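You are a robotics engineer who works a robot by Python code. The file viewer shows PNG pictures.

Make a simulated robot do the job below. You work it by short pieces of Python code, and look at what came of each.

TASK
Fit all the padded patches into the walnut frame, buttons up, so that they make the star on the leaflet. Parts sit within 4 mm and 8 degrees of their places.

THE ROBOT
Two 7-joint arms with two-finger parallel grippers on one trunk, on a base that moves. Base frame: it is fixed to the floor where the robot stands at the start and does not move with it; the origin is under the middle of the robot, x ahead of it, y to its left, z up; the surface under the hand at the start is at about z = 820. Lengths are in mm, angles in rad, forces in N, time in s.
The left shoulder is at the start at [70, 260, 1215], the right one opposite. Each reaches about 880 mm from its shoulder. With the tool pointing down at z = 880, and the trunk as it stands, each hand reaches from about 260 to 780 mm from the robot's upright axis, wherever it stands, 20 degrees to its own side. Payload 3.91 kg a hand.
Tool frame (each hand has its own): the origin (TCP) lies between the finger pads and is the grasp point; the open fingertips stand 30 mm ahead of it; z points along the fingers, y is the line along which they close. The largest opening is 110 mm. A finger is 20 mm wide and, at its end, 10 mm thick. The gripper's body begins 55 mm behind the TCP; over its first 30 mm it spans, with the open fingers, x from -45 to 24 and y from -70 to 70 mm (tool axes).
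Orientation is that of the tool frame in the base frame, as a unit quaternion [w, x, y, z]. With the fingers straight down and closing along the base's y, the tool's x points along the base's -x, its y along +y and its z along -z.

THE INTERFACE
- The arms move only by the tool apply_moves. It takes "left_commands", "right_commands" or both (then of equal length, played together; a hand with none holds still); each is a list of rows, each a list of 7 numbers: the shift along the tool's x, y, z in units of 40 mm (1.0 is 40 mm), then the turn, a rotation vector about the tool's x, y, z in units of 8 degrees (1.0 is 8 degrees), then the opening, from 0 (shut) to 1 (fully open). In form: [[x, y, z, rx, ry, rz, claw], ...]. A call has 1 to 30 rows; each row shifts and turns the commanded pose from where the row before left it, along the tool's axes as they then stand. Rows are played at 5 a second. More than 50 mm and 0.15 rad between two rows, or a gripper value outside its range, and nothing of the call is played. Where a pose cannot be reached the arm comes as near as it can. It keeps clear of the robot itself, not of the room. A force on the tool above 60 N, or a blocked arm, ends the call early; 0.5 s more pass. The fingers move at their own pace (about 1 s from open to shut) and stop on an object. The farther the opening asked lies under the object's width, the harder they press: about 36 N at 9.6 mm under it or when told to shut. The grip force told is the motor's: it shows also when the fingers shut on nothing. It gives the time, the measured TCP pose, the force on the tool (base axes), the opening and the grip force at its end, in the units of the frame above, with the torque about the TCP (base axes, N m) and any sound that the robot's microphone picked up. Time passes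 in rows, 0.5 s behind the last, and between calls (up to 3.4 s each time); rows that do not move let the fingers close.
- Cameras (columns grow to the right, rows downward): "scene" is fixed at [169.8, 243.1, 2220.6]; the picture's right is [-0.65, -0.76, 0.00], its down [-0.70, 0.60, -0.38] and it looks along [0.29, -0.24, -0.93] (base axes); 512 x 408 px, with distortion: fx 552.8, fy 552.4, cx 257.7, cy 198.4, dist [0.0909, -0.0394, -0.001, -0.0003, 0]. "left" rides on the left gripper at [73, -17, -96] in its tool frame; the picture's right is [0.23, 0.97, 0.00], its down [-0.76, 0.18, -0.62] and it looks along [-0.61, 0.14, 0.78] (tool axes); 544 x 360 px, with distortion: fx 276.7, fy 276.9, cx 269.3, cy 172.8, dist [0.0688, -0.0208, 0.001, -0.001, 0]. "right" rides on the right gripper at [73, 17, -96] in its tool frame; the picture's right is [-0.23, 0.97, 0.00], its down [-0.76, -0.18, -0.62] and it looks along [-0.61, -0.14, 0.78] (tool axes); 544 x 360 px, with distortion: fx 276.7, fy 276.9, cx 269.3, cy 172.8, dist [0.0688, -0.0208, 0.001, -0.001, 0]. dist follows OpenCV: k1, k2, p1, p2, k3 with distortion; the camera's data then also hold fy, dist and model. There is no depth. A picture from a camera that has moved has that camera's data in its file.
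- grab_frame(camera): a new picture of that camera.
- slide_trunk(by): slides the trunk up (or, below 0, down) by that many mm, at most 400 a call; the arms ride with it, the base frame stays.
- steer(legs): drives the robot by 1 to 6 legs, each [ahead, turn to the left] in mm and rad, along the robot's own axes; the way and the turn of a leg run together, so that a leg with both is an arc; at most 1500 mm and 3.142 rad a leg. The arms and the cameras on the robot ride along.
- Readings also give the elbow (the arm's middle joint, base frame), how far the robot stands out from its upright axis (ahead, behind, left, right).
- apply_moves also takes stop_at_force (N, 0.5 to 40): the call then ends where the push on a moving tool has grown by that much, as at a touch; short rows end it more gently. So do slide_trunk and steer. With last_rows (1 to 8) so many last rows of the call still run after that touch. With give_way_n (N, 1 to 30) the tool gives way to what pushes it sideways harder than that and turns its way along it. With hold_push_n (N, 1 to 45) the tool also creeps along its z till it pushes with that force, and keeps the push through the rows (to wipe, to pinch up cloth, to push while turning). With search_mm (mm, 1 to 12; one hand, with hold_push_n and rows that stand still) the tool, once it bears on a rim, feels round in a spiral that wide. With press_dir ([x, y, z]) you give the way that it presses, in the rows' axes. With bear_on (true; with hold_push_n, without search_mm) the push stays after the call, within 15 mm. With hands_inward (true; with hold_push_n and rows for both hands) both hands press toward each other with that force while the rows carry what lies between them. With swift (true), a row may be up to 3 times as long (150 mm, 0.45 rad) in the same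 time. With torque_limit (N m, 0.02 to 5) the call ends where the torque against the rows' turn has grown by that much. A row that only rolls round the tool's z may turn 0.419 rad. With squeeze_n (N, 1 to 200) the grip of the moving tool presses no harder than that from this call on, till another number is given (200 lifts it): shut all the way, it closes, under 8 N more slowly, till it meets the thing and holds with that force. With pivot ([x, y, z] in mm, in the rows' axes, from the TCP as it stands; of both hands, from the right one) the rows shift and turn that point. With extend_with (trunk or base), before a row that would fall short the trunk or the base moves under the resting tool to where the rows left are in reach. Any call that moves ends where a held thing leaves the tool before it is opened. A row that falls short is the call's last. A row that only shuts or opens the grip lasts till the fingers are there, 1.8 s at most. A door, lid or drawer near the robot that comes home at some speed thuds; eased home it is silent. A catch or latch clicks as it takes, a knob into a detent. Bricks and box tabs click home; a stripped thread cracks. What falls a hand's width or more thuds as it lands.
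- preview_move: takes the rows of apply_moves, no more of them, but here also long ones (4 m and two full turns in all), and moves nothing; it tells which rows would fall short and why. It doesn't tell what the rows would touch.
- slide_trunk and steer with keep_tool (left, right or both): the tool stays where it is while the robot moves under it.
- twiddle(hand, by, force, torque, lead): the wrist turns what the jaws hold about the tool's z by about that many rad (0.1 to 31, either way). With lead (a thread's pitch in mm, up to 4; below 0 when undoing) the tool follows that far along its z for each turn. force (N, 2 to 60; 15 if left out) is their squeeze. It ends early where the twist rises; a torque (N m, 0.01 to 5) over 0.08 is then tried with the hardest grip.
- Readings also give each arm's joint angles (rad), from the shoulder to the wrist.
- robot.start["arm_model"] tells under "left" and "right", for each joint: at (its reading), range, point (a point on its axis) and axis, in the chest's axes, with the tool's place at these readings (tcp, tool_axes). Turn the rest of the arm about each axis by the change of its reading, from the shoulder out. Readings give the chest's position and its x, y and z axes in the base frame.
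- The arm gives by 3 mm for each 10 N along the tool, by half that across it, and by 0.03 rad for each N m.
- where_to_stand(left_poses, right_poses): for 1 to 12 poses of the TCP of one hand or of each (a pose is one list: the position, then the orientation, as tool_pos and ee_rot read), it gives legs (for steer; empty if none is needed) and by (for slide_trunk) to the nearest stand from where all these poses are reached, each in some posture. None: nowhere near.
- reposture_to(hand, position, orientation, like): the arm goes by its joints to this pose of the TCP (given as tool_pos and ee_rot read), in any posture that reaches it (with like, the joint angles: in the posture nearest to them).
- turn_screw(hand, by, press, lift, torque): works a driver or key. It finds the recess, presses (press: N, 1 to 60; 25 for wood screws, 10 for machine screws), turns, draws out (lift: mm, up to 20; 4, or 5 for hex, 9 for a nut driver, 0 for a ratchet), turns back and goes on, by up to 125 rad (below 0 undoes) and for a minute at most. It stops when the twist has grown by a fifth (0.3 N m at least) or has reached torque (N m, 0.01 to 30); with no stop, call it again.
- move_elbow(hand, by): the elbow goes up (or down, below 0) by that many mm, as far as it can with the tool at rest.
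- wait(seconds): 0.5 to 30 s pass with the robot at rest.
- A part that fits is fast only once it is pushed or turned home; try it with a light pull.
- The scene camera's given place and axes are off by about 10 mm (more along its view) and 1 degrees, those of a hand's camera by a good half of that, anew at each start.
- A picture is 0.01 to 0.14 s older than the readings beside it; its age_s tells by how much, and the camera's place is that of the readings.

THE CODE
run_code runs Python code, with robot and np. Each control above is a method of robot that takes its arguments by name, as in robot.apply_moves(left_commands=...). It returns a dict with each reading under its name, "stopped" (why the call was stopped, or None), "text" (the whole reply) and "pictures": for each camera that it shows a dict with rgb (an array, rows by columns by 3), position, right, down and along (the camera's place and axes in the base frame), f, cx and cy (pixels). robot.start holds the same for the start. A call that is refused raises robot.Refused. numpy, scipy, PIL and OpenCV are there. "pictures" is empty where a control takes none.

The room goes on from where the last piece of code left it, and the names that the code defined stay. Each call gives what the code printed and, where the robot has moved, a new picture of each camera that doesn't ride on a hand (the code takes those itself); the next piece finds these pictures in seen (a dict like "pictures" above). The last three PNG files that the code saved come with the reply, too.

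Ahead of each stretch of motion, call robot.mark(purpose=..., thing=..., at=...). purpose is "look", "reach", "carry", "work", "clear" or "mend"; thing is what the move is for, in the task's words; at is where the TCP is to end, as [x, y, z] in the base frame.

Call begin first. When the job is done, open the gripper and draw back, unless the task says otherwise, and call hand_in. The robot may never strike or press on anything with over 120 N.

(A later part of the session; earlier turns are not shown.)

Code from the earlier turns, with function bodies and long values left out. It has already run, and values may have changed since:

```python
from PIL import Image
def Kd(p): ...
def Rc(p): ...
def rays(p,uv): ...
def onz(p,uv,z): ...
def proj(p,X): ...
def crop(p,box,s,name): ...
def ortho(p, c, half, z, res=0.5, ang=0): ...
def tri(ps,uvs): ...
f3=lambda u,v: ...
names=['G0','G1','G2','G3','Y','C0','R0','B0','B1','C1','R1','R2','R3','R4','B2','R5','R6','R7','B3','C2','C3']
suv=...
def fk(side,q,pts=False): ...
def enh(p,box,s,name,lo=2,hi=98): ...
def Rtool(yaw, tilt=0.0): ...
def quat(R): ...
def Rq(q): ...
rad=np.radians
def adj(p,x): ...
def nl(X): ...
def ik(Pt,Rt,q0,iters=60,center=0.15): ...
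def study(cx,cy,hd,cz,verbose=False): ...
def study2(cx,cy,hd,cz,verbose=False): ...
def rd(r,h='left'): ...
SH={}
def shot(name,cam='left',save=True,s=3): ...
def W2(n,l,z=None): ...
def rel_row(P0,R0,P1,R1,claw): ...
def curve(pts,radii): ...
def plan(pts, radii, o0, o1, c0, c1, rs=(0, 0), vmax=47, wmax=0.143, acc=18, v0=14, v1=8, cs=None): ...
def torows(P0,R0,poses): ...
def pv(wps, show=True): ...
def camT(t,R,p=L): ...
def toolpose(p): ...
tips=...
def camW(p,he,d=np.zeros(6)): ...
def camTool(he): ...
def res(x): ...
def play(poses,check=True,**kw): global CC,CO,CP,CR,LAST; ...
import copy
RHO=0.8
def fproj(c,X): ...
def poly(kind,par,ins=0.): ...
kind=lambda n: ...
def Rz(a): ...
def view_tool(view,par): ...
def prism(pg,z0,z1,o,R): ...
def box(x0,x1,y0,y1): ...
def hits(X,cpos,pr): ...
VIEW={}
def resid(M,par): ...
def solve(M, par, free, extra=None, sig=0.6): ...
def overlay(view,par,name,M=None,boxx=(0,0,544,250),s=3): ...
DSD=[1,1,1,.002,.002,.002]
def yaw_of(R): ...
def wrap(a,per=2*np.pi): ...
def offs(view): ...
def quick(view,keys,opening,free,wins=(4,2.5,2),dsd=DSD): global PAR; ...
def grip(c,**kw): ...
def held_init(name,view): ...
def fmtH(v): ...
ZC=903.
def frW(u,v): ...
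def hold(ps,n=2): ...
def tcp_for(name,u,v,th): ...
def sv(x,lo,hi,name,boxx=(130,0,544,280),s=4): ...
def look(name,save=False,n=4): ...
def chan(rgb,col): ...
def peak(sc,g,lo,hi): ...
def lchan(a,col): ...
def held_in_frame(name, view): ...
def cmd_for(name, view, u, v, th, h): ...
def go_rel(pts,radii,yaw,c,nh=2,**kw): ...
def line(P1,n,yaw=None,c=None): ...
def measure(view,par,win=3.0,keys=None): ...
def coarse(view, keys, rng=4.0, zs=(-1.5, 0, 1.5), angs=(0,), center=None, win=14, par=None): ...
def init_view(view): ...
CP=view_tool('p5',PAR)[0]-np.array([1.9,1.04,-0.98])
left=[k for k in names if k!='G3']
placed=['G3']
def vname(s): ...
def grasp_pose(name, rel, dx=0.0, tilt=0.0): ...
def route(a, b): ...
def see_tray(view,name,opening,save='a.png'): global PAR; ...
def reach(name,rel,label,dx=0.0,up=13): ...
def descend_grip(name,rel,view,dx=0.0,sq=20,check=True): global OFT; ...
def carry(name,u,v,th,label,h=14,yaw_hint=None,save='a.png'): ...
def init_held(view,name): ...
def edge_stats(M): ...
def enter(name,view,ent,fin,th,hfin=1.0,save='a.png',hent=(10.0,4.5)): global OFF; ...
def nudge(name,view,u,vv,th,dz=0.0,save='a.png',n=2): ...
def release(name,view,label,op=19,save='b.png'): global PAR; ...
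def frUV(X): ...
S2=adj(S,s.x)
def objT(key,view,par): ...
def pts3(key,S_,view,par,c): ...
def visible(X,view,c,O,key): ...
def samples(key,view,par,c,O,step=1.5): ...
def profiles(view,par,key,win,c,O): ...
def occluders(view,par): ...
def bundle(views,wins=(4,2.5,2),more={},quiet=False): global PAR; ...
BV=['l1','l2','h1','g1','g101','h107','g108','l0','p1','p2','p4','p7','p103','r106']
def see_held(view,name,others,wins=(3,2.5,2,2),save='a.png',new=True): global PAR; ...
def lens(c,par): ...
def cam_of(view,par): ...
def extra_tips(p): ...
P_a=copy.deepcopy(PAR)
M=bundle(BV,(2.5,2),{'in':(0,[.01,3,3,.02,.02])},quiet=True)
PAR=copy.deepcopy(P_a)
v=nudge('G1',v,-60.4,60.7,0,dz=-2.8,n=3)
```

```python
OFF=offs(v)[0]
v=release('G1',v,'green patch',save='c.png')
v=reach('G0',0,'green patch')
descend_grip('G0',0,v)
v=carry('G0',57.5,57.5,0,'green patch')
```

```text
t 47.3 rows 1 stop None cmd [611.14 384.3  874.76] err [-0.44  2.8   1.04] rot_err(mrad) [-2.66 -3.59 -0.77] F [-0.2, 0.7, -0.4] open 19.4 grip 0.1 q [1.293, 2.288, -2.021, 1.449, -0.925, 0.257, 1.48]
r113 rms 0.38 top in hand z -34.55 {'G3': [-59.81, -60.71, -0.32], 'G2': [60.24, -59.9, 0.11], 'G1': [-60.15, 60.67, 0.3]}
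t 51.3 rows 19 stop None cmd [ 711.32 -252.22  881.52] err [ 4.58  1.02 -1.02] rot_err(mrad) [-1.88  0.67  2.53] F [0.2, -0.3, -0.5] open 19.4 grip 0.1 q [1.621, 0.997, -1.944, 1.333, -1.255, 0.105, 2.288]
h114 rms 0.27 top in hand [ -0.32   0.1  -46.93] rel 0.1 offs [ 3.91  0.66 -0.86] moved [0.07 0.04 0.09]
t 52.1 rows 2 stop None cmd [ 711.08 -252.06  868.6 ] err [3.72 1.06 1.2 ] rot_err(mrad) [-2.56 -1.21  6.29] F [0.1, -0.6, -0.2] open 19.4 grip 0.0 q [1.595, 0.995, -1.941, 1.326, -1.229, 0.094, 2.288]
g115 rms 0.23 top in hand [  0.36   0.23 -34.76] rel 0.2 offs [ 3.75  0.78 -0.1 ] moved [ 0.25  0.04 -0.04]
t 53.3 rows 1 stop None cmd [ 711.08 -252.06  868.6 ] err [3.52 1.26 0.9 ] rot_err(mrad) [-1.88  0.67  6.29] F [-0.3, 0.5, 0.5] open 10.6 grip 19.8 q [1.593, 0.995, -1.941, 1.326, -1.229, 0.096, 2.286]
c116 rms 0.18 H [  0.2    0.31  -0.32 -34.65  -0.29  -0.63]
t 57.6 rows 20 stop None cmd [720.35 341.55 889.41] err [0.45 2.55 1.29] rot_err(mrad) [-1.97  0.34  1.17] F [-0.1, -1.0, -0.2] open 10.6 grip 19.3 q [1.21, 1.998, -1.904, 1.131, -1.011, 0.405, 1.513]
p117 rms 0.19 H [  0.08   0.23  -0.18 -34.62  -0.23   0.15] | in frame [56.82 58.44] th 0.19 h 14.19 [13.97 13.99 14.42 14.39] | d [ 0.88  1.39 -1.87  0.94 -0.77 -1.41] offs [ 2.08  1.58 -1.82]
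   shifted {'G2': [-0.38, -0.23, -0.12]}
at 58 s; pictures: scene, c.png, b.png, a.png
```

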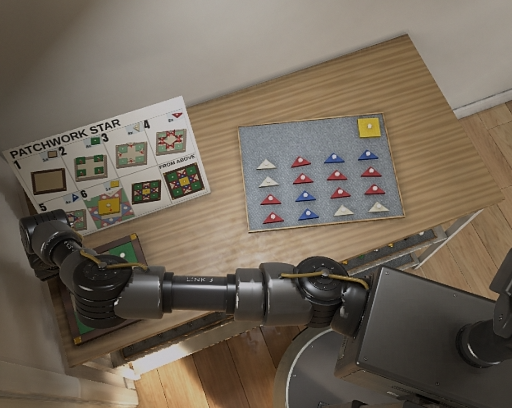

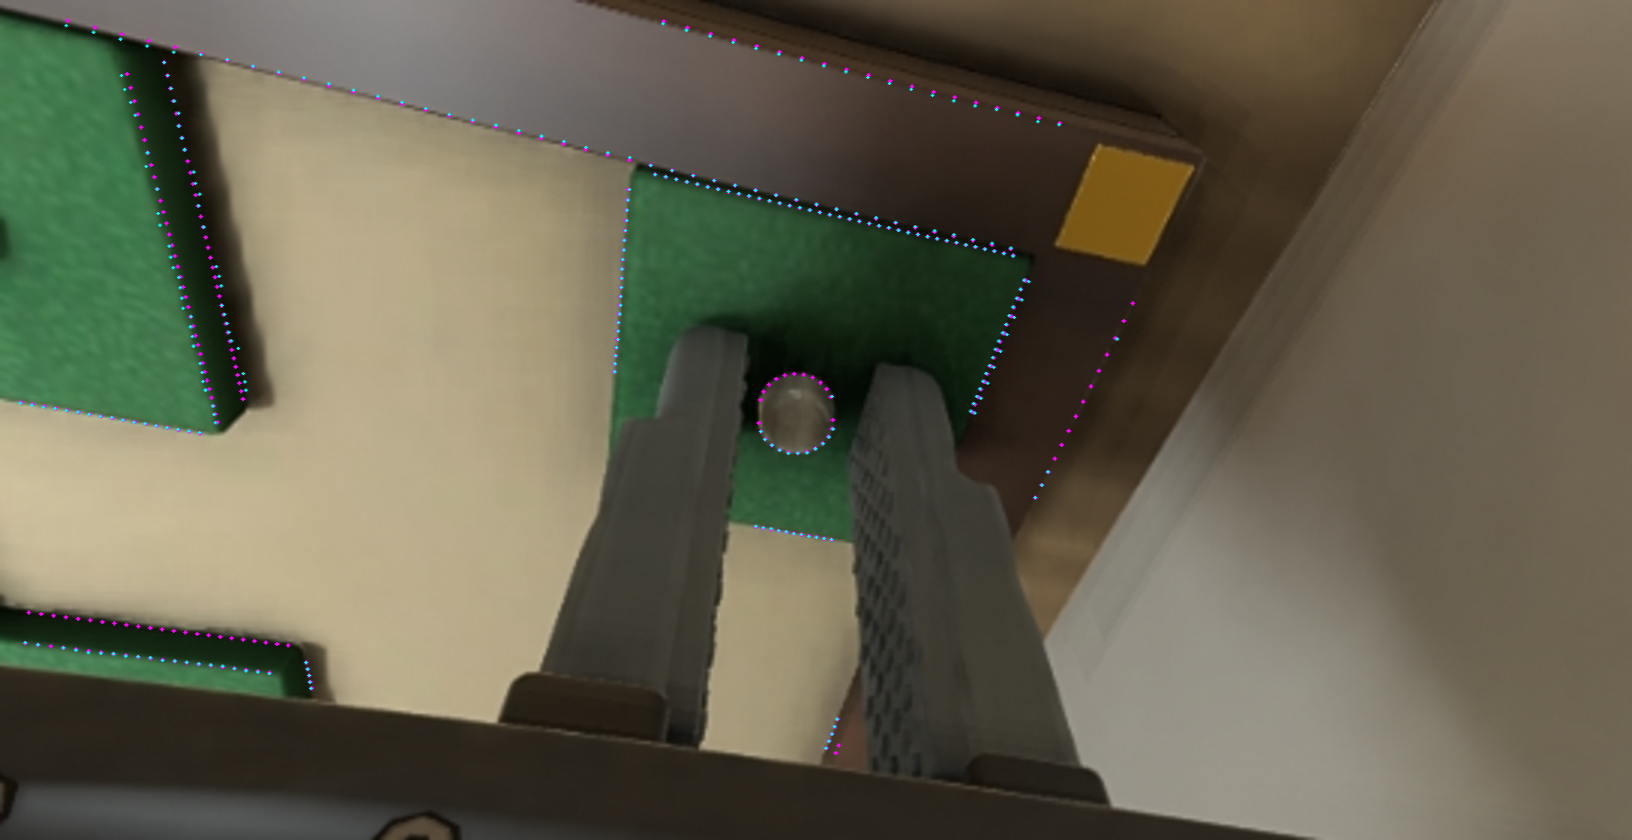

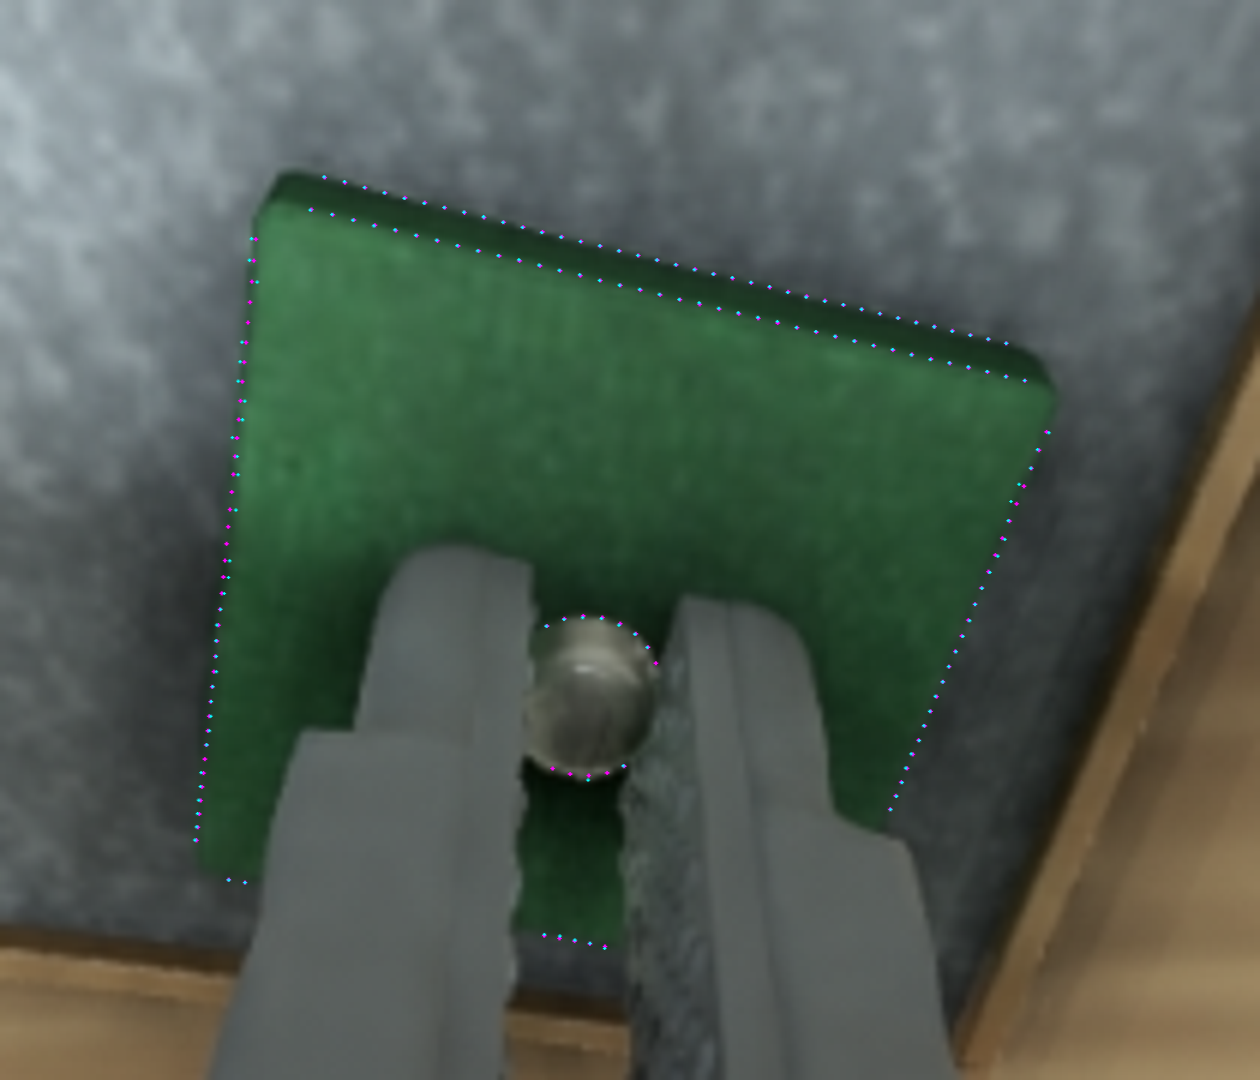

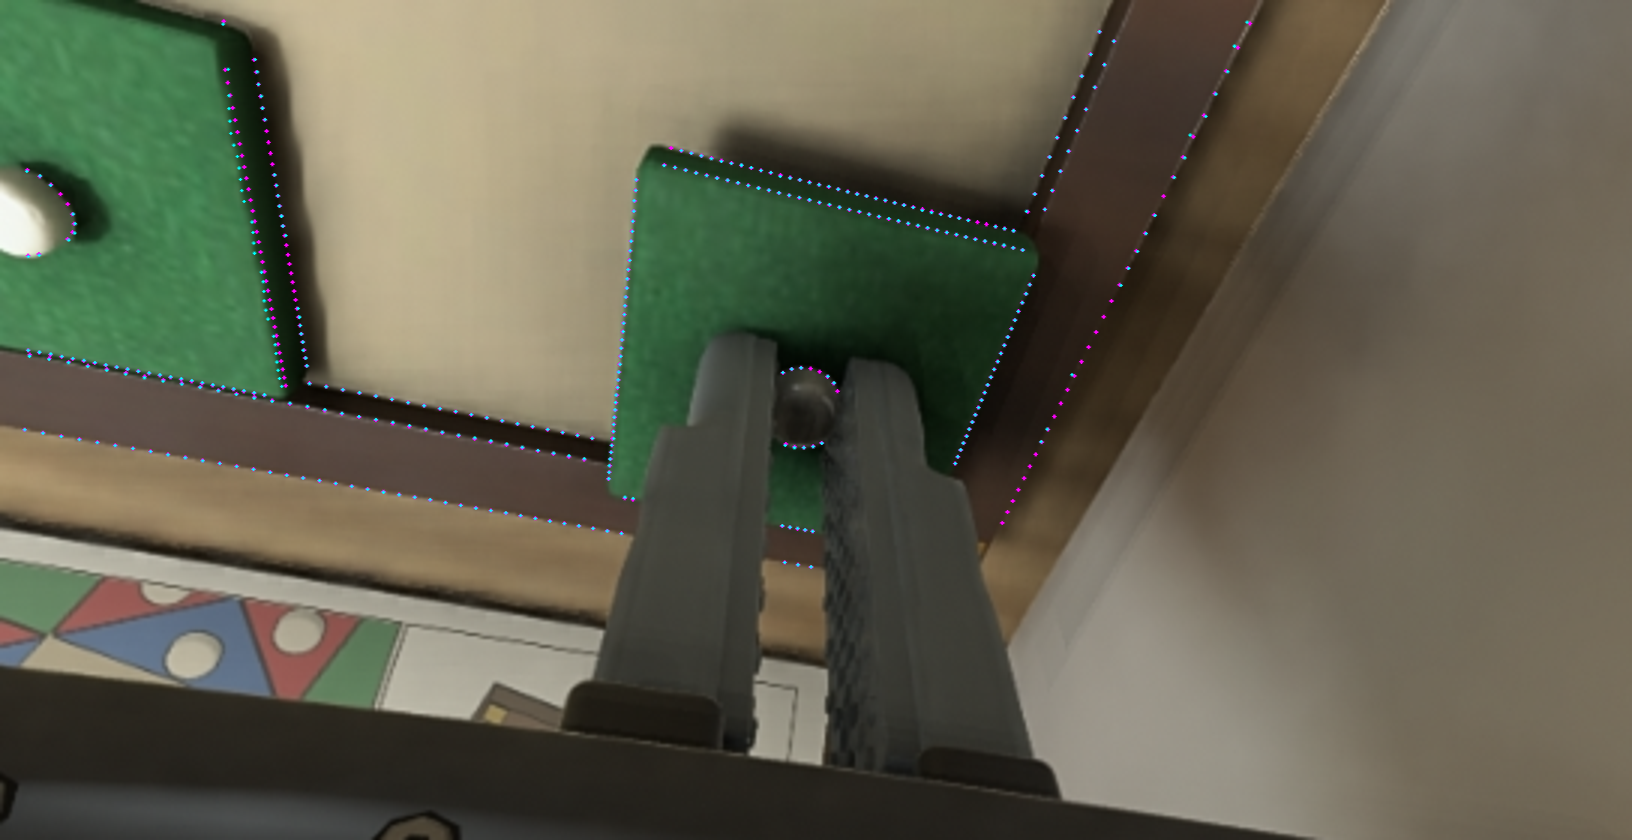

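```python
v=enter('G0',v,(57.6,57.6),(59.9,59.9),0,hfin=0.8)
```

```text
t 58.9 rows 6 stop None cmd [723.74 341.9  876.01] err [0.96 2.6  0.89] rot_err(mrad) [-1.97  0.34  4.43] F [-0.4, 0.3, 0.7] open 10.6 grip 19.4 q [1.243, 1.972, -1.967, 1.101, -0.977, 0.415, 1.518]
   torque [-0.01, -0.01, 0.0]
e118 rms 0.19 H [  0.08   0.18  -0.18 -34.71  -0.06   0.19] | in frame [60.25 59.46] th 0.26 h 0.04 [-0.13  0.08  0.21  0.01] | d [ 0.84  0.   -2.5   1.4  -0.71 -1.07] offs [ 2.32  1.03 -2.49]
at 59 s; pictures: scene, a.png
```

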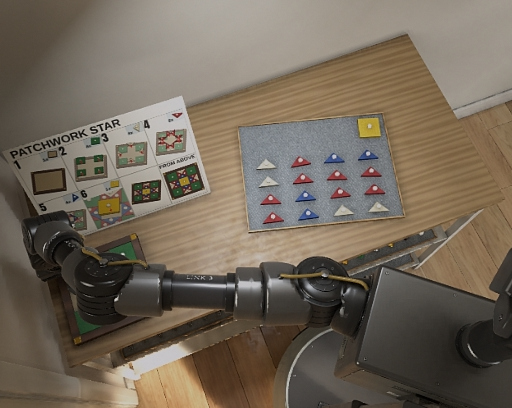

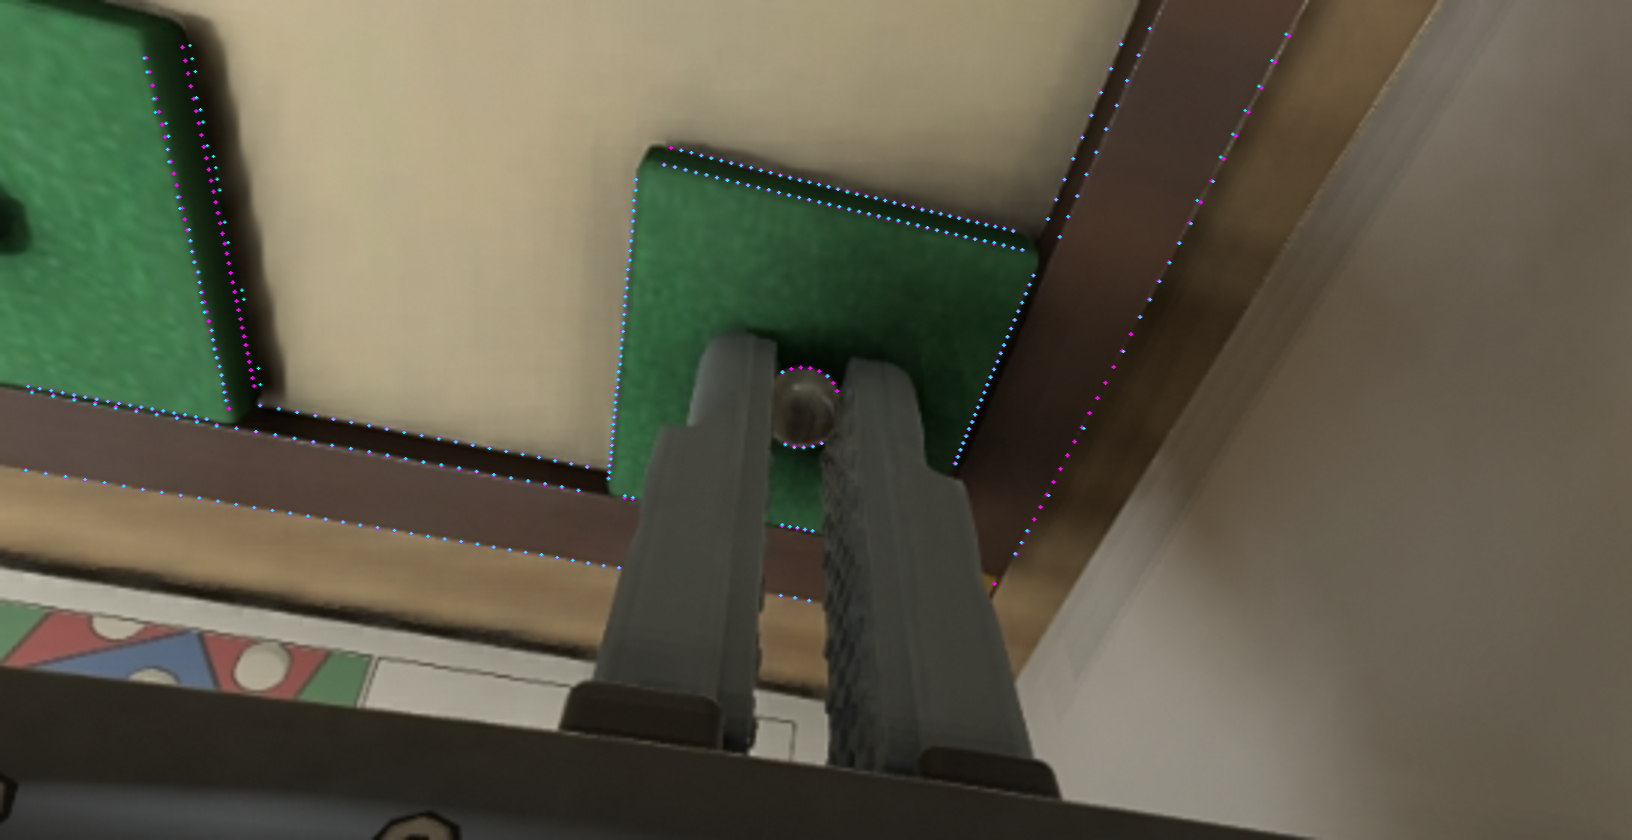

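```python
v=nudge('G0',v,60.4,60.9,0,dz=0.1,n=1)
OFF=offs(v)[0]
def release(name,view,label,op=19,save='b.png'):
    global PAR
    uv,th,h,_=held_in_frame(name,view); PAR['F:'+name]=np.r_[uv,th]
    robot.mark(purpose='clear',thing=label,at=[float(CP[0]),float(CP[1]),ZC])
    r=grip(op/110); placed.append(name); v=vname('r'); look(v); keys=['fr','cap']+['F:'+k for k in placed]
    VIEW[v]=dict(keys=keys,open=op); init_view(v); P0={k:PAR[k].copy() for k in keys}
    for win in (3,2.5,2):
        M=measure(v,PAR,win); fr_={'d:'+v:(0,DSD)}
        for m in M:
            if m[1][0]=='F': fr_[m[1]]=(P0[m[1]],[1.5,1.5,.04] if m[1]=='F:'+name else [.25,.25,.006])
        PAR,SD,rms=solve(M,PAR,fr_)
    P_,R_=view_tool(v,PAR)
    print(v,'rms %.2f'%rms,'top in hand z %.2f'%(PAR['ff'][0]+PAR['t'][0]-P_[2]),{k[2:]:(PAR[k]*[1,1,57.3]).round(2).tolist() for k in fr_ if k[0]=='F'})
    if save: overlay(v,PAR,save,M,(0,0,544,280),3)
    for k in fr_:
        if k[0]=='F' and k!='F:'+name and np.abs((PAR[k]-P0[k])*[1,1,25]).max()<0.35: PAR[k]=P0[k]
    return v
v=release('G0',v,'green patch')
VIEW['r113']['keys'].append('cap')
BV+=['e111','r113','h114','p117',v]
PAR['rho']=np.array([0.8])
_pts3c=pts3
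def pts3(key,S_,view,par,c):
    global RHO
    RHO=par['rho'][0]; return _pts3c(key,S_,view,par,c)
M=bundle(BV,(3,2.5,2),{'rho':(1,0.7)},quiet=True); edge_stats([m for m in M if m[0] in BV[-5:]]); print([(k,PAR['d:'+k][2].round(1)) for k in BV])
```

```text
t 59.3 rows 2 stop None cmd [724.37 343.21 876.11] err [0.63 2.19 0.09] rot_err(mrad) [-1.97  0.34  0.82] F [-0.9, 1.1, 0.1] open 10.6 grip 19.4 q [1.237, 1.972, -1.967, 1.098, -0.976, 0.421, 1.508]
   torque [0.01, 0.0, 0.0]
n119 rms 0.19 H [  0.13   0.17  -0.22 -34.9   -0.23   0.18] | in frame [59.64 60.24] th -0.20 h 1.02 [0.73 0.96 1.3  1.08] | d [ 0.13 -0.42 -1.56  1.81  0.27 -0.2 ] offs [ 1.35  0.7  -1.42]
t 59.9 rows 1 stop None cmd [724.37 343.21 876.11] err [ 0.93  2.09 -0.31] rot_err(mrad) [-1.63  2.31  0.82] F [0.1, 1.0, 0.2] open 19.5 grip 0.0 q [1.237, 1.97, -1.969, 1.096, -0.974, 0.422, 1.508]
r120 rms 0.28 top in hand z -36.38 {'G2': [59.67, -61.03, -0.76], 'G0': [58.89, 60.22, -0.14]}
rms 0.20905092502490014 n 7679
he [-6.32  3.01 10.03 -0.68  1.65  4.78] +- [0.24 0.23 0.35 0.6  0.66 1.77]
sq [58.64] +- [0.11]
H [28.75] +- [0.13]
bo [2.31] +- [0.09]
t [7.8] +- [0.06]
ztray [826.04] +- [0.58]
br [5.78] +- [0.04]
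bh [8.76] +- [0.08]
bt [4.58] +- [0.2]
tw [9.44] +- [0.17]
F:G0 [59.16 60.4  -0.12] +- [0.16 0.12 0.12]
F:G1 [-60.3   60.71   0.23] +- [0.12 0.13 0.14]
F:G2 [ 59.95 -60.37  -0.03] +- [0.12 0.12 0.09]
F:G3 [-60.16 -60.3   -0.11] +- [0.11 0.11 0.09]
H:G0 [ -0.2    0.03  -0.18 -34.3    0.14   0.52] +- [0.26 0.17 0.17 0.41 0.45 0.25]
H:G1 [ -0.53   0.     0.29 -33.61  -0.16   0.23] +- [0.25 0.17 0.14 0.4  0.34 0.19]
H:G2 [ -0.57   0.13  -0.15 -35.14  -0.68   0.34] +- [0.26 0.17 0.17 0.42 0.47 0.25]
H:G3 [ -1.7   -0.18   3.02 -34.02  -2.65  -0.19] +- [0.25 0.16 0.13 0.4  0.28 0.16]
cap [99.39  7.01  0.16] +- [0.16 0.02 0.07]
fr [649.62 307.35 -19.68] +- [0.39 0.34 0.1 ]
fi [90.46] +- [0.15]
fo [107.68] +- [0.18]
fz [838.74] +- [0.51]
ff [831.11] +- [0.51]
fb [0.11] +- [0.08]
rho [-0.38] +- [0.11]
e111 fr [0,2] -1.03(21) [2,1] +0.08(14) [2,2] +0.41(17)
e111 F:G3 [0,3] -0.01(19) [1,0] -0.65(25) [2,0] +0.93(29)
e111 F:G2 [1,0] -0.54(5) [1,1] -0.58(2) [2,1] +0.08(21)
r113 fr [0,1] -0.68(9) [0,2] -0.44(43) [1,1] +0.13(5) [2,1] +0.10(4) [2,2] +0.65(19)
r113 F:G3 [0,3] -0.09(16) [1,0] -0.66(28) [2,0] +1.09(31)
r113 F:G2 [1,0] -0.43(3) [1,1] -0.58(1) [2,1] +0.02(20)
r113 F:G1 [0,0] +0.17(16) [0,2] +0.03(20) [0,3] +0.04(10) [2,1] +0.01(36) [3,0] -0.07(12) [4,0] -0.65(3)
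p117 fr [0,0] +0.23(33) [0,1] +0.17(9) [1,0] +0.04(19) [1,1] +0.02(10) [2,0] -0.11(41) [2,1] -0.48(16)
p117 F:G2 [0,3] +0.15(23) [1,0] -0.27(23) [1,1] +0.55(2) [2,0] +1.35(29) [3,0] -0.27(1) [4,0] -0.44(7)
r120 fr [0,0] +0.20(34) [0,1] -0.17(21) [1,0] -0.03(19) [1,1] +0.05(10) [2,0] -0.04(37) [2,1] -0.44(21)
r120 F:G2 [0,3] -0.02(17) [1,0] -1.13(18) [2,0] +1.00(32)
r120 F:G0 [0,0] +0.14(18) [0,2] +0.06(22) [0,3] +0.19(11) [1,1] +0.07(33) [2,1] -0.03(36) [3,0] -0.04(6) [4,0] -0.09(4)
[('l1', np.float64(-0.2)), ('l2', np.float64(0.2)), ('h1', np.float64(0.2)), ('g1', np.float64(0.8)), ('g101', np.float64(-0.6)), ('h107', np.float64(-0.6)), ('g108', np.float64(-0.2)), ('l0', np.float64(0.2)), ('p1', np.float64(-0.4)), ('p2', np.float64(1.7)), ('p4', np.float64(0.6)), ('p7', np.float64(0.7)), ('p103', np.float64(1.5)), ('r106', np.float64(0.3)), ('p110', np.float64(-1.5)), ('e111', np.float64(-0.1)), ('r113', np.float64(-1.4)), ('h114', np.float64(0.4)), ('p117', np.float64(-1.1)), ('r120', np.float64(-0.8))]
at 60 s; pictures: scene, a.png, b.png
```

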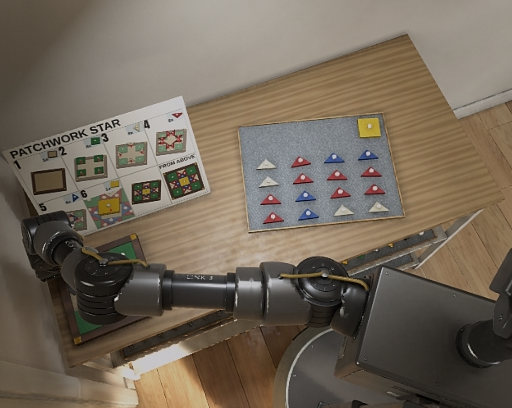

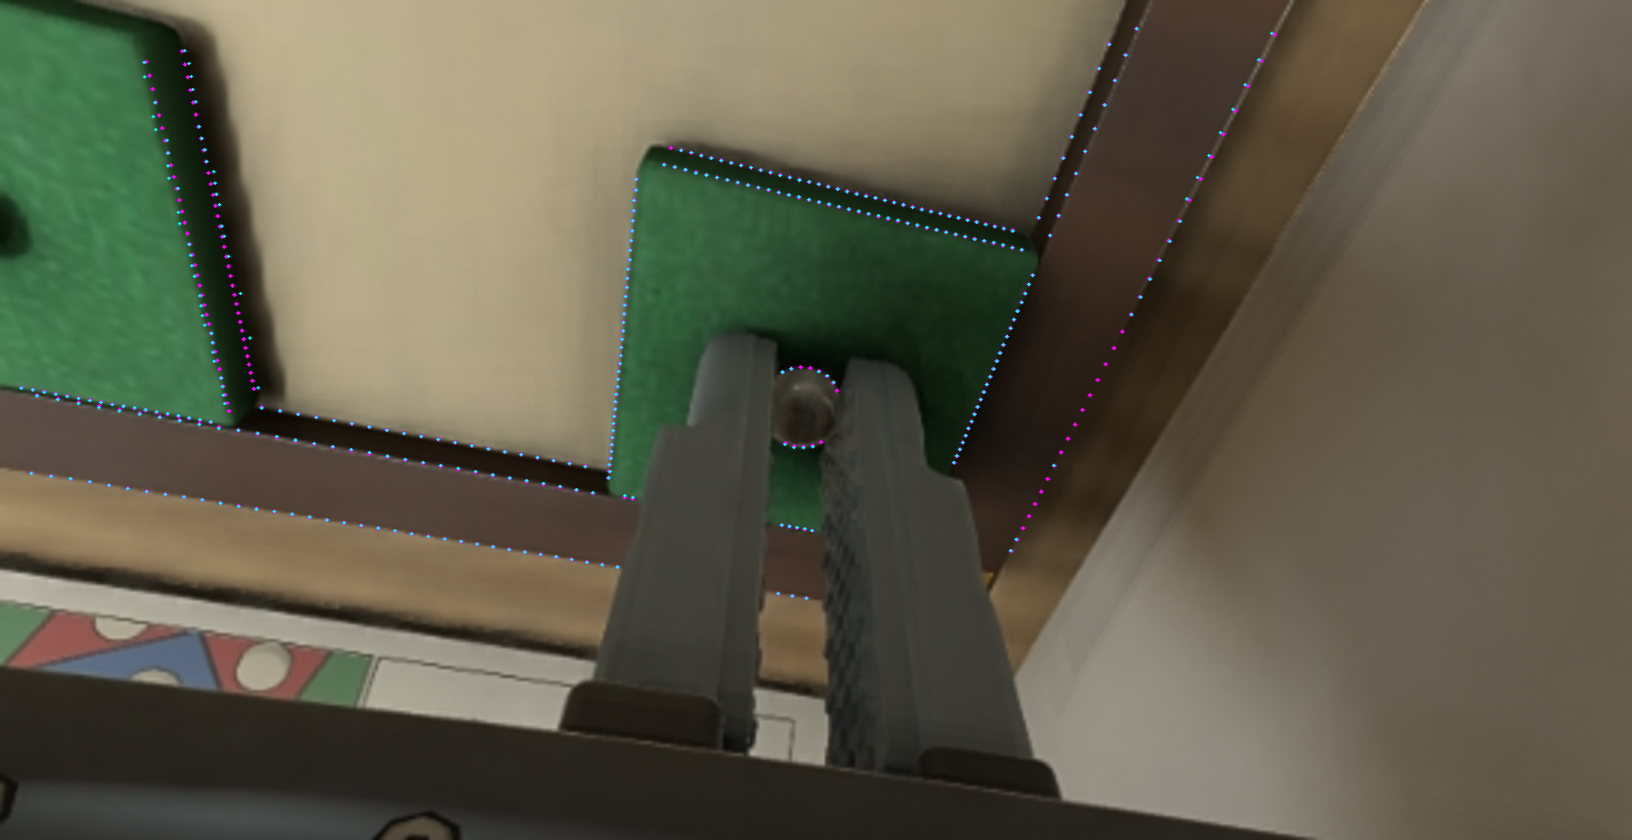

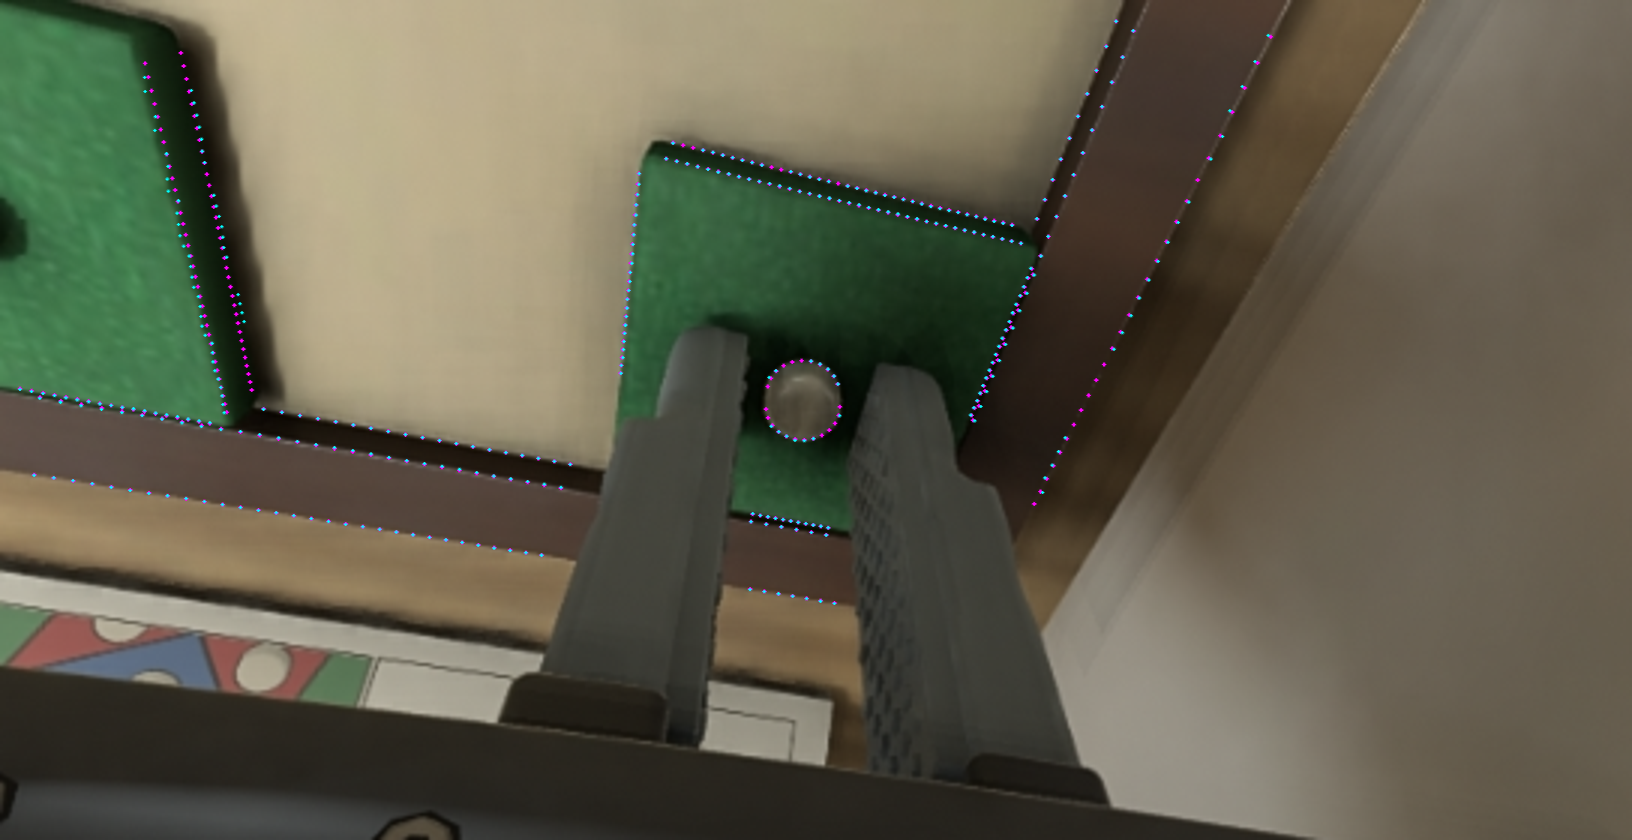

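```python
PAR['rho']=np.array([1.0,0.3,0.0,0.0])  # top radius, bottom radius, taper, extra inset of the light edge
def pts_patch(key,S_,view,par,c):
    o,R=objT(key,view,par); cl=R.T@(c['position']-o); ty=S_[:,0].astype(int); ei=S_[:,1].astype(int); fr=S_[:,2]
    rt,rb_,tp,x2=par['rho']; pg=poly(kind(key[2:]),par,0); n=len(pg); t=par['t'][0]
    e=np.minimum(ei,n-1); A=pg[e]; B=pg[(e+1)%n]; xy=A+(B-A)*fr[:,None]; T=(B-A)/np.linalg.norm(B-A,axis=1)[:,None]
    rho=np.where(ty==1,rb_,rt); ins=rho+np.where(ty==1,0,tp)+np.where(ty==2,x2,0); xy=xy-np.c_[T[:,1],-T[:,0]]*ins[:,None]
    z=np.where(ty==1,rb_,t-rt); isb=ty>=3; rho=np.where(isb,0.8,rho); rb=par['br'][0]-0.8; an=fr*2*np.pi
    xy[isb]=(np.c_[np.cos(an),np.sin(an)]*rb)[isb]; T[isb]=np.c_[-np.sin(an),np.cos(an)][isb]
    z=np.where(ty==3,t+par['bh'][0]-0.8,z); z=np.where(ty==4,t+par['bh'][0]-par['bt'][0]+0.8,z)
    X=np.c_[xy,z]; T=np.c_[T,0*z]; N=np.c_[T[:,1],-T[:,0],0*z]
    m=np.cross(T,X-cl); m/=np.linalg.norm(m,axis=1)[:,None]; m*=np.sign((m*N).sum(1))[:,None]
    m[ty==2]=(N*0.7+np.array([0,0,0.7]))[ty==2]
    return (X+rho[:,None]*m)@R.T+o,T@R.T
def pts3(key,S_,view,par,c):
    return _pts3c(key,S_,view,par,c) if key in('fr','cap') else pts_patch(key,S_,view,par,c)
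PAR['sq']=np.array([59.4]); PAR['H']=np.array([29.3]); PAR['t']=np.array([8.2]); PAR['bh']=np.array([9.2]); PAR['bt']=np.array([6.0])
M=bundle(BV,(3,2.5,2,2),{'rho':([1,.3,0,0],[1,1,1,1])},quiet=True)
for m,r in zip(M,resid(M,PAR)):
    if m[1][0] in 'TFH' and m[0] not in('l1','l2') :
        print(m[0],m[1],' '.join(f"[{int(t)},{int(e)}] {np.median(r[(m[2][:,0]==t)&(m[2][:,1]==e)]):+.2f}({((m[2][:,0]==t)&(m[2][:,1]==e)).sum()})" for t,e in sorted(set(map(tuple,m[2][:,:2])))))
print([(k,float(PAR['d:'+k][2].round(1))) for k in BV])
enh(SH['r120'],(20,0,110,150),9,'a.png',0,60)
```

```text
rms 0.19134035379042386 n 7699
he [-6.24  3.22  9.97  0.52  1.38  5.42] +- [0.24 0.23 0.35 0.61 0.66 1.77]
sq [58.89] +- [0.15]
H [29.06] +- [0.17]
bo [2.38] +- [0.09]
t [9.53] +- [0.23]
ztray [824.93] +- [0.59]
br [5.85] +- [0.03]
bh [9.09] +- [0.21]
bt [5.98] +- [0.14]
tw [9.44] +- [0.17]
F:G0 [58.46 60.33 -0.14] +- [0.18 0.13 0.12]
F:G1 [-61.1  60.6   0.2] +- [0.15 0.13 0.14]
F:G2 [ 59.31 -60.57  -0.09] +- [0.14 0.12 0.09]
F:G3 [-60.88 -60.45  -0.22] +- [0.14 0.12 0.09]
H:G0 [ -0.31   0.07  -0.24 -33.8   -0.05   0.61] +- [0.26 0.17 0.17 0.45 0.44 0.25]
H:G1 [ -0.62   0.04   0.25 -33.14  -0.2    0.21] +- [0.25 0.17 0.14 0.43 0.34 0.19]
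H:G2 [ -0.67   0.2   -0.22 -34.65  -0.9    0.36] +- [0.26 0.17 0.17 0.45 0.46 0.26]
H:G3 [ -1.81  -0.12   2.96 -33.51  -2.82  -0.14] +- [0.25 0.17 0.13 0.43 0.28 0.16]
cap [99.84  7.08  0.14] +- [0.17 0.03 0.07]
fr [650.23 307.4  -19.68] +- [0.4  0.34 0.1 ]
fi [90.83] +- [0.15]
fo [108.18] +- [0.19]
fz [837.68] +- [0.52]
ff [830.01] +- [0.52]
fb [0.13] +- [0.08]
rho [ 0.37  2.02  0.06 -0.19] +- [0.37 0.33 0.06 0.12]
h1 T:G0 [0,3] -0.08(23) [1,2] +0.18(26) [2,2] -0.31(25)
h1 T:G1 [0,0] -0.04(34) [0,3] -0.06(32) [1,1] -0.04(34) [1,2] +0.10(32) [2,2] +0.00(31) [3,0] +0.19(13) [4,0] -0.09(10)
h1 T:G2 [0,0] -0.08(17) [0,2] -0.06(21) [0,3] +0.06(12) [1,1] -0.00(36) [2,1] +0.04(36) [3,0] +0.07(8) [4,0] -0.08(8)
g1 T:G1 [0,0] -0.00(1) [0,3] -0.05(27) [1,2] +0.06(23) [2,2] -0.29(23) [4,0] +0.07(3)
g1 T:G2 [0,0] -0.13(35) [0,3] -0.15(27) [1,1] -0.11(35) [1,2] -0.04(26) [2,2] -0.04(27) [3,0] +0.03(13) [4,0] +0.05(8)
g1 T:G3 [0,0] +0.06(18) [0,2] +0.35(13) [0,3] +0.02(14) [1,1] +0.01(36) [2,1] -0.04(36) [3,0] -0.07(6) [4,0] -0.11(9)
g1 T:Y [0,2] +0.01(13) [0,3] +0.08(36) [1,0] +0.01(36) [1,1] +0.10(13) [2,1] -0.07(15) [3,0] +0.01(12) [4,0] +0.21(12)
g101 T:G0 [0,3] -0.01(19) [1,2] +0.16(21) [2,2] -0.44(21)
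g101 T:G1 [0,0] -0.07(35) [0,3] -0.07(33) [1,1] -0.00(35) [1,2] +0.11(33) [2,2] -0.07(32) [3,0] +0.16(13) [4,0] +0.07(8)
g101 T:G2 [0,0] +0.06(17) [0,2] -0.15(14) [0,3] -0.02(12) [1,1] +0.06(36) [2,1] -0.06(36) [3,0] -0.02(9) [4,0] -0.07(10)
h107 T:G0 [0,0] +0.05(34) [0,3] -0.09(31) [1,1] -0.02(34) [1,2] +0.15(30) [2,2] -0.05(30) [3,0] +0.13(12) [4,0] +0.02(12)
h107 T:G1 [0,0] +0.09(15) [0,2] -0.07(24) [0,3] -0.03(12) [1,1] +0.04(36) [2,1] -0.03(36) [3,0] +0.07(13) [4,0] -0.07(10)
g108 T:G0 [0,0] +0.02(36) [0,3] -0.04(35) [1,1] -0.01(36) [1,2] +0.15(34) [2,2] -0.08(34) [3,0] +0.09(11) [4,0] +0.01(10)
g108 T:G1 [0,0] +0.06(15) [0,2] -0.06(16) [0,3] +0.06(12) [1,1] +0.07(36) [2,1] -0.06(36) [3,0] -0.16(5) [4,0] -0.03(11)
p1 H:G3 [0,0] -0.03(27) [0,2] +0.08(35) [0,3] -0.03(6) [1,1] +0.01(33) [2,1] -0.16(36) [3,0] -0.27(6) [4,0] -0.23(8)
p2 H:G3 [0,0] -0.06(27) [0,2] +0.04(36) [0,3] -0.03(6) [1,1] +0.05(36) [2,1] -0.12(36) [3,0] -0.27(6) [4,0] -0.27(8)
p4 H:G3 [0,0] +0.13(27) [0,2] -0.12(36) [0,3] +0.08(6) [1,1] +0.05(34) [2,1] +0.17(36) [3,0] -0.26(5) [4,0] -0.26(4)
p7 F:G3 [0,0] -0.14(19) [0,2] +0.17(22) [0,3] -0.06(12) [2,1] -0.35(36) [3,0] -0.07(11) [4,0] -0.14(8)
p103 H:G2 [0,0] +0.02(25) [0,2] +0.02(34) [0,3] +0.01(8) [1,1] -0.01(35) [2,1] -0.03(36) [3,0] -0.58(5) [4,0] -0.13(5)
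r106 F:G2 [0,0] +0.10(17) [0,2] -0.00(20) [0,3] +0.17(11) [1,1] -0.00(25) [2,1] +0.01(36) [3,0] -0.56(3) [4,0] +0.08(4)
p110 H:G1 [0,0] -0.08(24) [0,2] -0.00(36) [0,3] +0.04(8) [1,1] +0.03(34) [2,1] -0.07(36) [3,0] -0.27(3) [4,0] -0.18(3)
p110 F:G3 [0,3] -0.11(20) [1,0] -0.45(19) [2,0] +0.99(29) [4,0] -0.85(4)
p110 F:G2 [0,2] -0.04(7) [1,0] -0.31(7) [1,1] -0.10(2) [2,1] +0.06(23)
e111 H:G1 [0,0] +0.09(24) [0,2] -0.04(36) [0,3] +0.00(8) [2,1] +0.03(36) [3,0] -0.30(5) [4,0] -0.20(2)
e111 F:G3 [0,3] -0.05(19) [1,0] -0.79(23) [2,0] +0.98(28)
e111 F:G2 [1,0] -0.39(5) [2,1] -0.01(21)
r113 F:G3 [0,3] -0.14(16) [1,0] -0.53(26) [2,0] +1.05(31)
r113 F:G2 [1,0] -0.46(5) [1,1] -0.34(1) [2,1] +0.00(20)
r113 F:G1 [0,0] +0.15(16) [0,2] +0.05(20) [0,3] -0.03(11) [2,1] -0.01(36) [3,0] -0.22(11) [4,0] -0.16(3)
h114 T:G0 [0,0] +0.06(16) [0,2] -0.12(24) [0,3] +0.25(11) [1,1] +0.01(36) [2,1] +0.01(36) [3,0] -0.11(10) [4,0] +0.01(10)
p117 H:G0 [0,0] -0.02(24) [0,2] -0.03(36) [0,3] +0.08(8) [1,1] +0.03(34) [2,1] -0.03(36) [3,0] -0.11(5) [4,0] -0.05(3)
p117 F:G2 [0,3] +0.14(23) [1,0] -0.32(23) [1,1] +0.07(2) [2,0] +1.34(27) [3,0] -0.20(2) [4,0] -0.12(7)
r120 F:G2 [0,3] +0.03(17) [1,0] -1.53(18) [2,0] +0.66(32)
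r120 F:G0 [0,0] +0.17(18) [0,2] +0.07(22) [0,3] +0.13(11) [1,1] -0.01(34) [2,1] +0.03(36) [3,0] -0.18(8) [4,0] -0.17(4)
[('l1', -0.7), ('l2', 0.1), ('h1', 0.3), ('g1', 0.8), ('g101', -0.5), ('h107', -0.4), ('g108', -0.1), ('l0', 0.8), ('p1', -0.7), ('p2', 1.2), ('p4', 0.2), ('p7', 0.6), ('p103', 1.2), ('r106', 0.2), ('p110', -1.2), ('e111', 0.1), ('r113', -1.2), ('h114', 0.5), ('p117', -0.7), ('r120', -0.7)]
at 60 s; pictures: a.png
```

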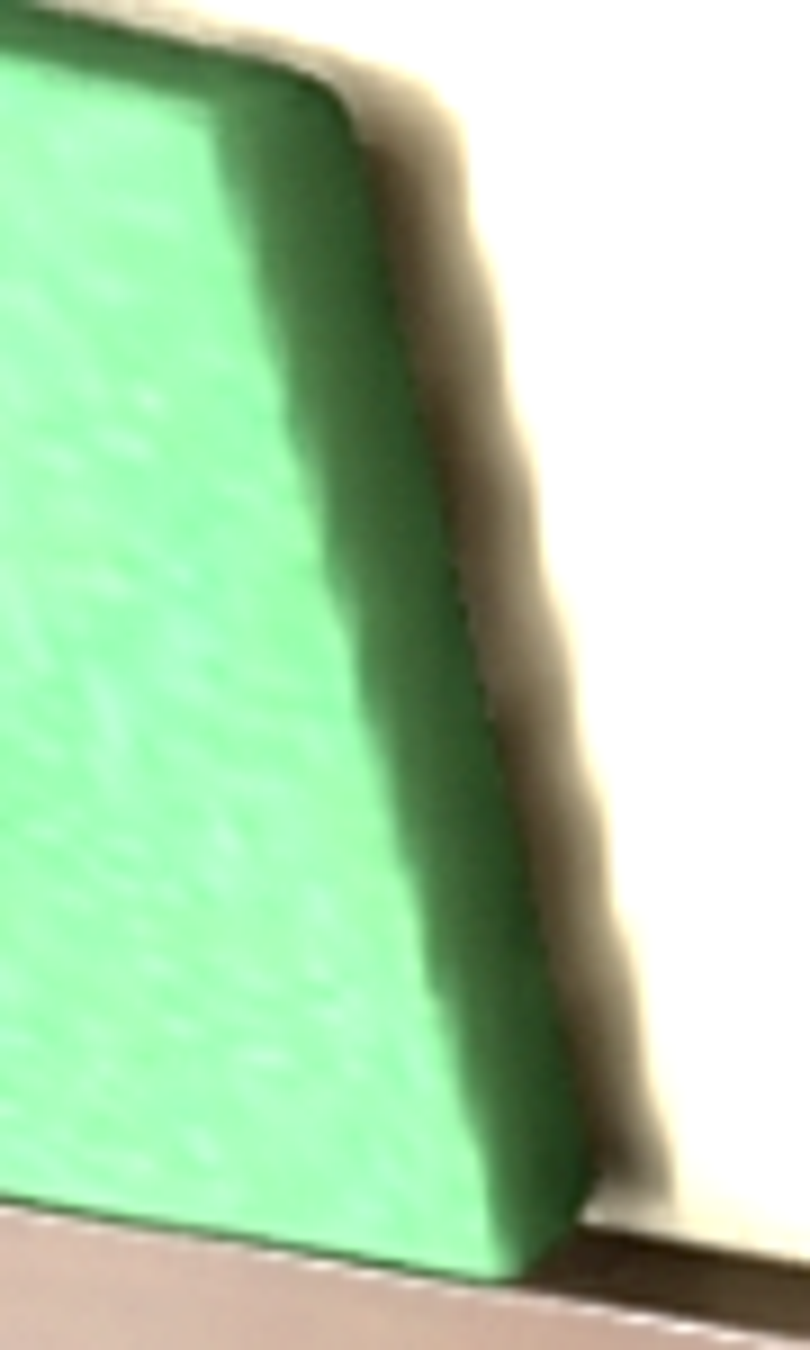

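```python
_samples2=samples
def samples(key,view,par,c,O,step=1.5):
    S_=_samples2(key,view,par,c,O,step)
    if key[0]=='F' and len(S_):
        pg=poly(kind(key[2:]),par); T=np.roll(pg,-1,0)-pg; N=np.c_[T[:,1],-T[:,0]]/np.linalg.norm(T,axis=1)[:,None]
        Nv=(N@Rz(par[key][2])[:2,:2].T)[:,1]; e=np.minimum(S_[:,1].astype(int),len(pg)-1)
        S_=S_[~((S_[:,0]==2)&(Nv[e]>0.3))]
    return S_
PAR['rho']=np.array([0.8,0.8,0,0]); PAR['sq']=np.array([59.4]); PAR['H']=np.array([29.3]); PAR['t']=np.array([8.2]); PAR['bh']=np.array([9.2])
for k,val in {'G0':(59.2,60.3),'G1':(-60.15,60.6),'G2':(59.9,-60.1),'G3':(-60.1,-59.9)}.items(): PAR['F:'+k][:2]=val
M=bundle(BV,(3,2.5,2,2),quiet=True); print([(k,float(PAR['d:'+k][2].round(1))) for k in BV])
# triangles' places seen so far
Image.fromarray(ortho(camW(SH['l1'],PAR['he'],PAR['d:l1']),(560,-260),170,833.5,res=0.25,ang=rad(-36))).save('a.png')
for k in left: print(k,PAR['T:'+k][:2],np.degrees(PAR['T:'+k][2]).round(1),end='; ')
sc_=onz(S2,[f3(*a) for a in suv],841)
for k in ['C0','C1','C2','C3','R5','R6','R7','B3','R3','R4']: print(k,sc_[names.index(k)][:2],PAR['T:'+k][:2])
```

```text
rms 0.20055261815427528 n 7585
he [-6.47  3.11  9.92 -0.13  2.98  5.12] +- [0.24 0.22 0.35 0.6  0.65 1.77]
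sq [59.32] +- [0.1]
H [29.28] +- [0.12]
bo [2.44] +- [0.09]
t [8.1] +- [0.04]
ztray [825.71] +- [0.58]
br [5.87] +- [0.03]
bh [9.23] +- [0.08]
bt [5.97] +- [0.14]
tw [9.43] +- [0.17]
F:G0 [59.08 60.36 -0.18] +- [0.15 0.12 0.12]
F:G1 [-60.35  60.67   0.17] +- [0.12 0.13 0.14]
F:G2 [ 60.01 -60.24   0.04] +- [0.12 0.12 0.09]
F:G3 [-60.15 -60.09   0.07] +- [0.11 0.12 0.09]
H:G0 [  0.02   0.2   -0.23 -34.54  -0.05   0.25] +- [0.25 0.17 0.16 0.41 0.43 0.25]
H:G1 [ -0.29   0.17   0.28 -33.88  -0.2   -0.14] +- [0.25 0.17 0.14 0.4  0.35 0.19]
H:G2 [ -0.35   0.3   -0.16 -35.38  -0.75   0.  ] +- [0.26 0.17 0.17 0.42 0.48 0.26]
H:G3 [ -1.49   0.01   2.98 -34.26  -2.81  -0.5 ] +- [0.25 0.16 0.13 0.4  0.28 0.15]
cap [99.47  7.03  0.16] +- [0.16 0.02 0.07]
fr [649.74 307.39 -19.69] +- [0.39 0.34 0.1 ]
fi [90.51] +- [0.15]
fo [107.77] +- [0.18]
fz [838.45] +- [0.5]
ff [830.82] +- [0.51]
fb [0.13] +- [0.08]
[('l1', -0.2), ('l2', 0.3), ('h1', 0.2), ('g1', 0.6), ('g101', -0.6), ('h107', -0.6), ('g108', -0.3), ('l0', 0.4), ('p1', -0.5), ('p2', 1.5), ('p4', 0.5), ('p7', 0.8), ('p103', 1.4), ('r106', 0.3), ('p110', -1.5), ('e111', -0.1), ('r113', -1.3), ('h114', 0.6), ('p117', -1.1), ('r120', -0.6)]
Y [ 528.53 -511.11] -38.8; C0 [ 641.44 -216.66] -36.7; R0 [ 581.29 -294.03] -30.6; B0 [ 526.5  -370.44] -38.0; B1 [ 471.77 -446.68] -37.0; C1 [ 594.38 -191.71] -34.3; R1 [ 539.08 -263.85] -36.4; R2 [ 484.37 -340.13] -40.0; R3 [ 429.51 -416.47] -41.7; R4 [ 551.57 -157.22] -38.6; B2 [ 496.86 -233.55] -36.6; R5 [ 440.74 -308.96] -36.0; R6 [ 385.76 -385.46] -36.0; R7 [ 509.41 -126.88] -34.5; B3 [ 453.7  -202.41] -36.0; C2 [ 399.5  -279.19] -36.0; C3 [ 344.64 -355.33] -36.0; C0 [ 635.32 -219.4 ] [ 641.44 -216.66]
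C1 [ 593.34 -188.71] [ 594.38 -191.71]
C2 [ 400.28 -279.63] [ 399.5  -279.19]
C3 [ 344.86 -356.17] [ 344.64 -355.33]
R5 [ 441.46 -309.51] [ 440.74 -308.96]
R6 [ 385.96 -386.39] [ 385.76 -385.46]
R7 [ 509.63 -126.98] [ 509.41 -126.88]
B3 [ 454.98 -202.52] [ 453.7  -202.41]
R3 [ 428.75 -416.67] [ 429.51 -416.47]
R4 [ 551.66 -158.1 ] [ 551.57 -157.22]
at 60 s; pictures: a.png
```

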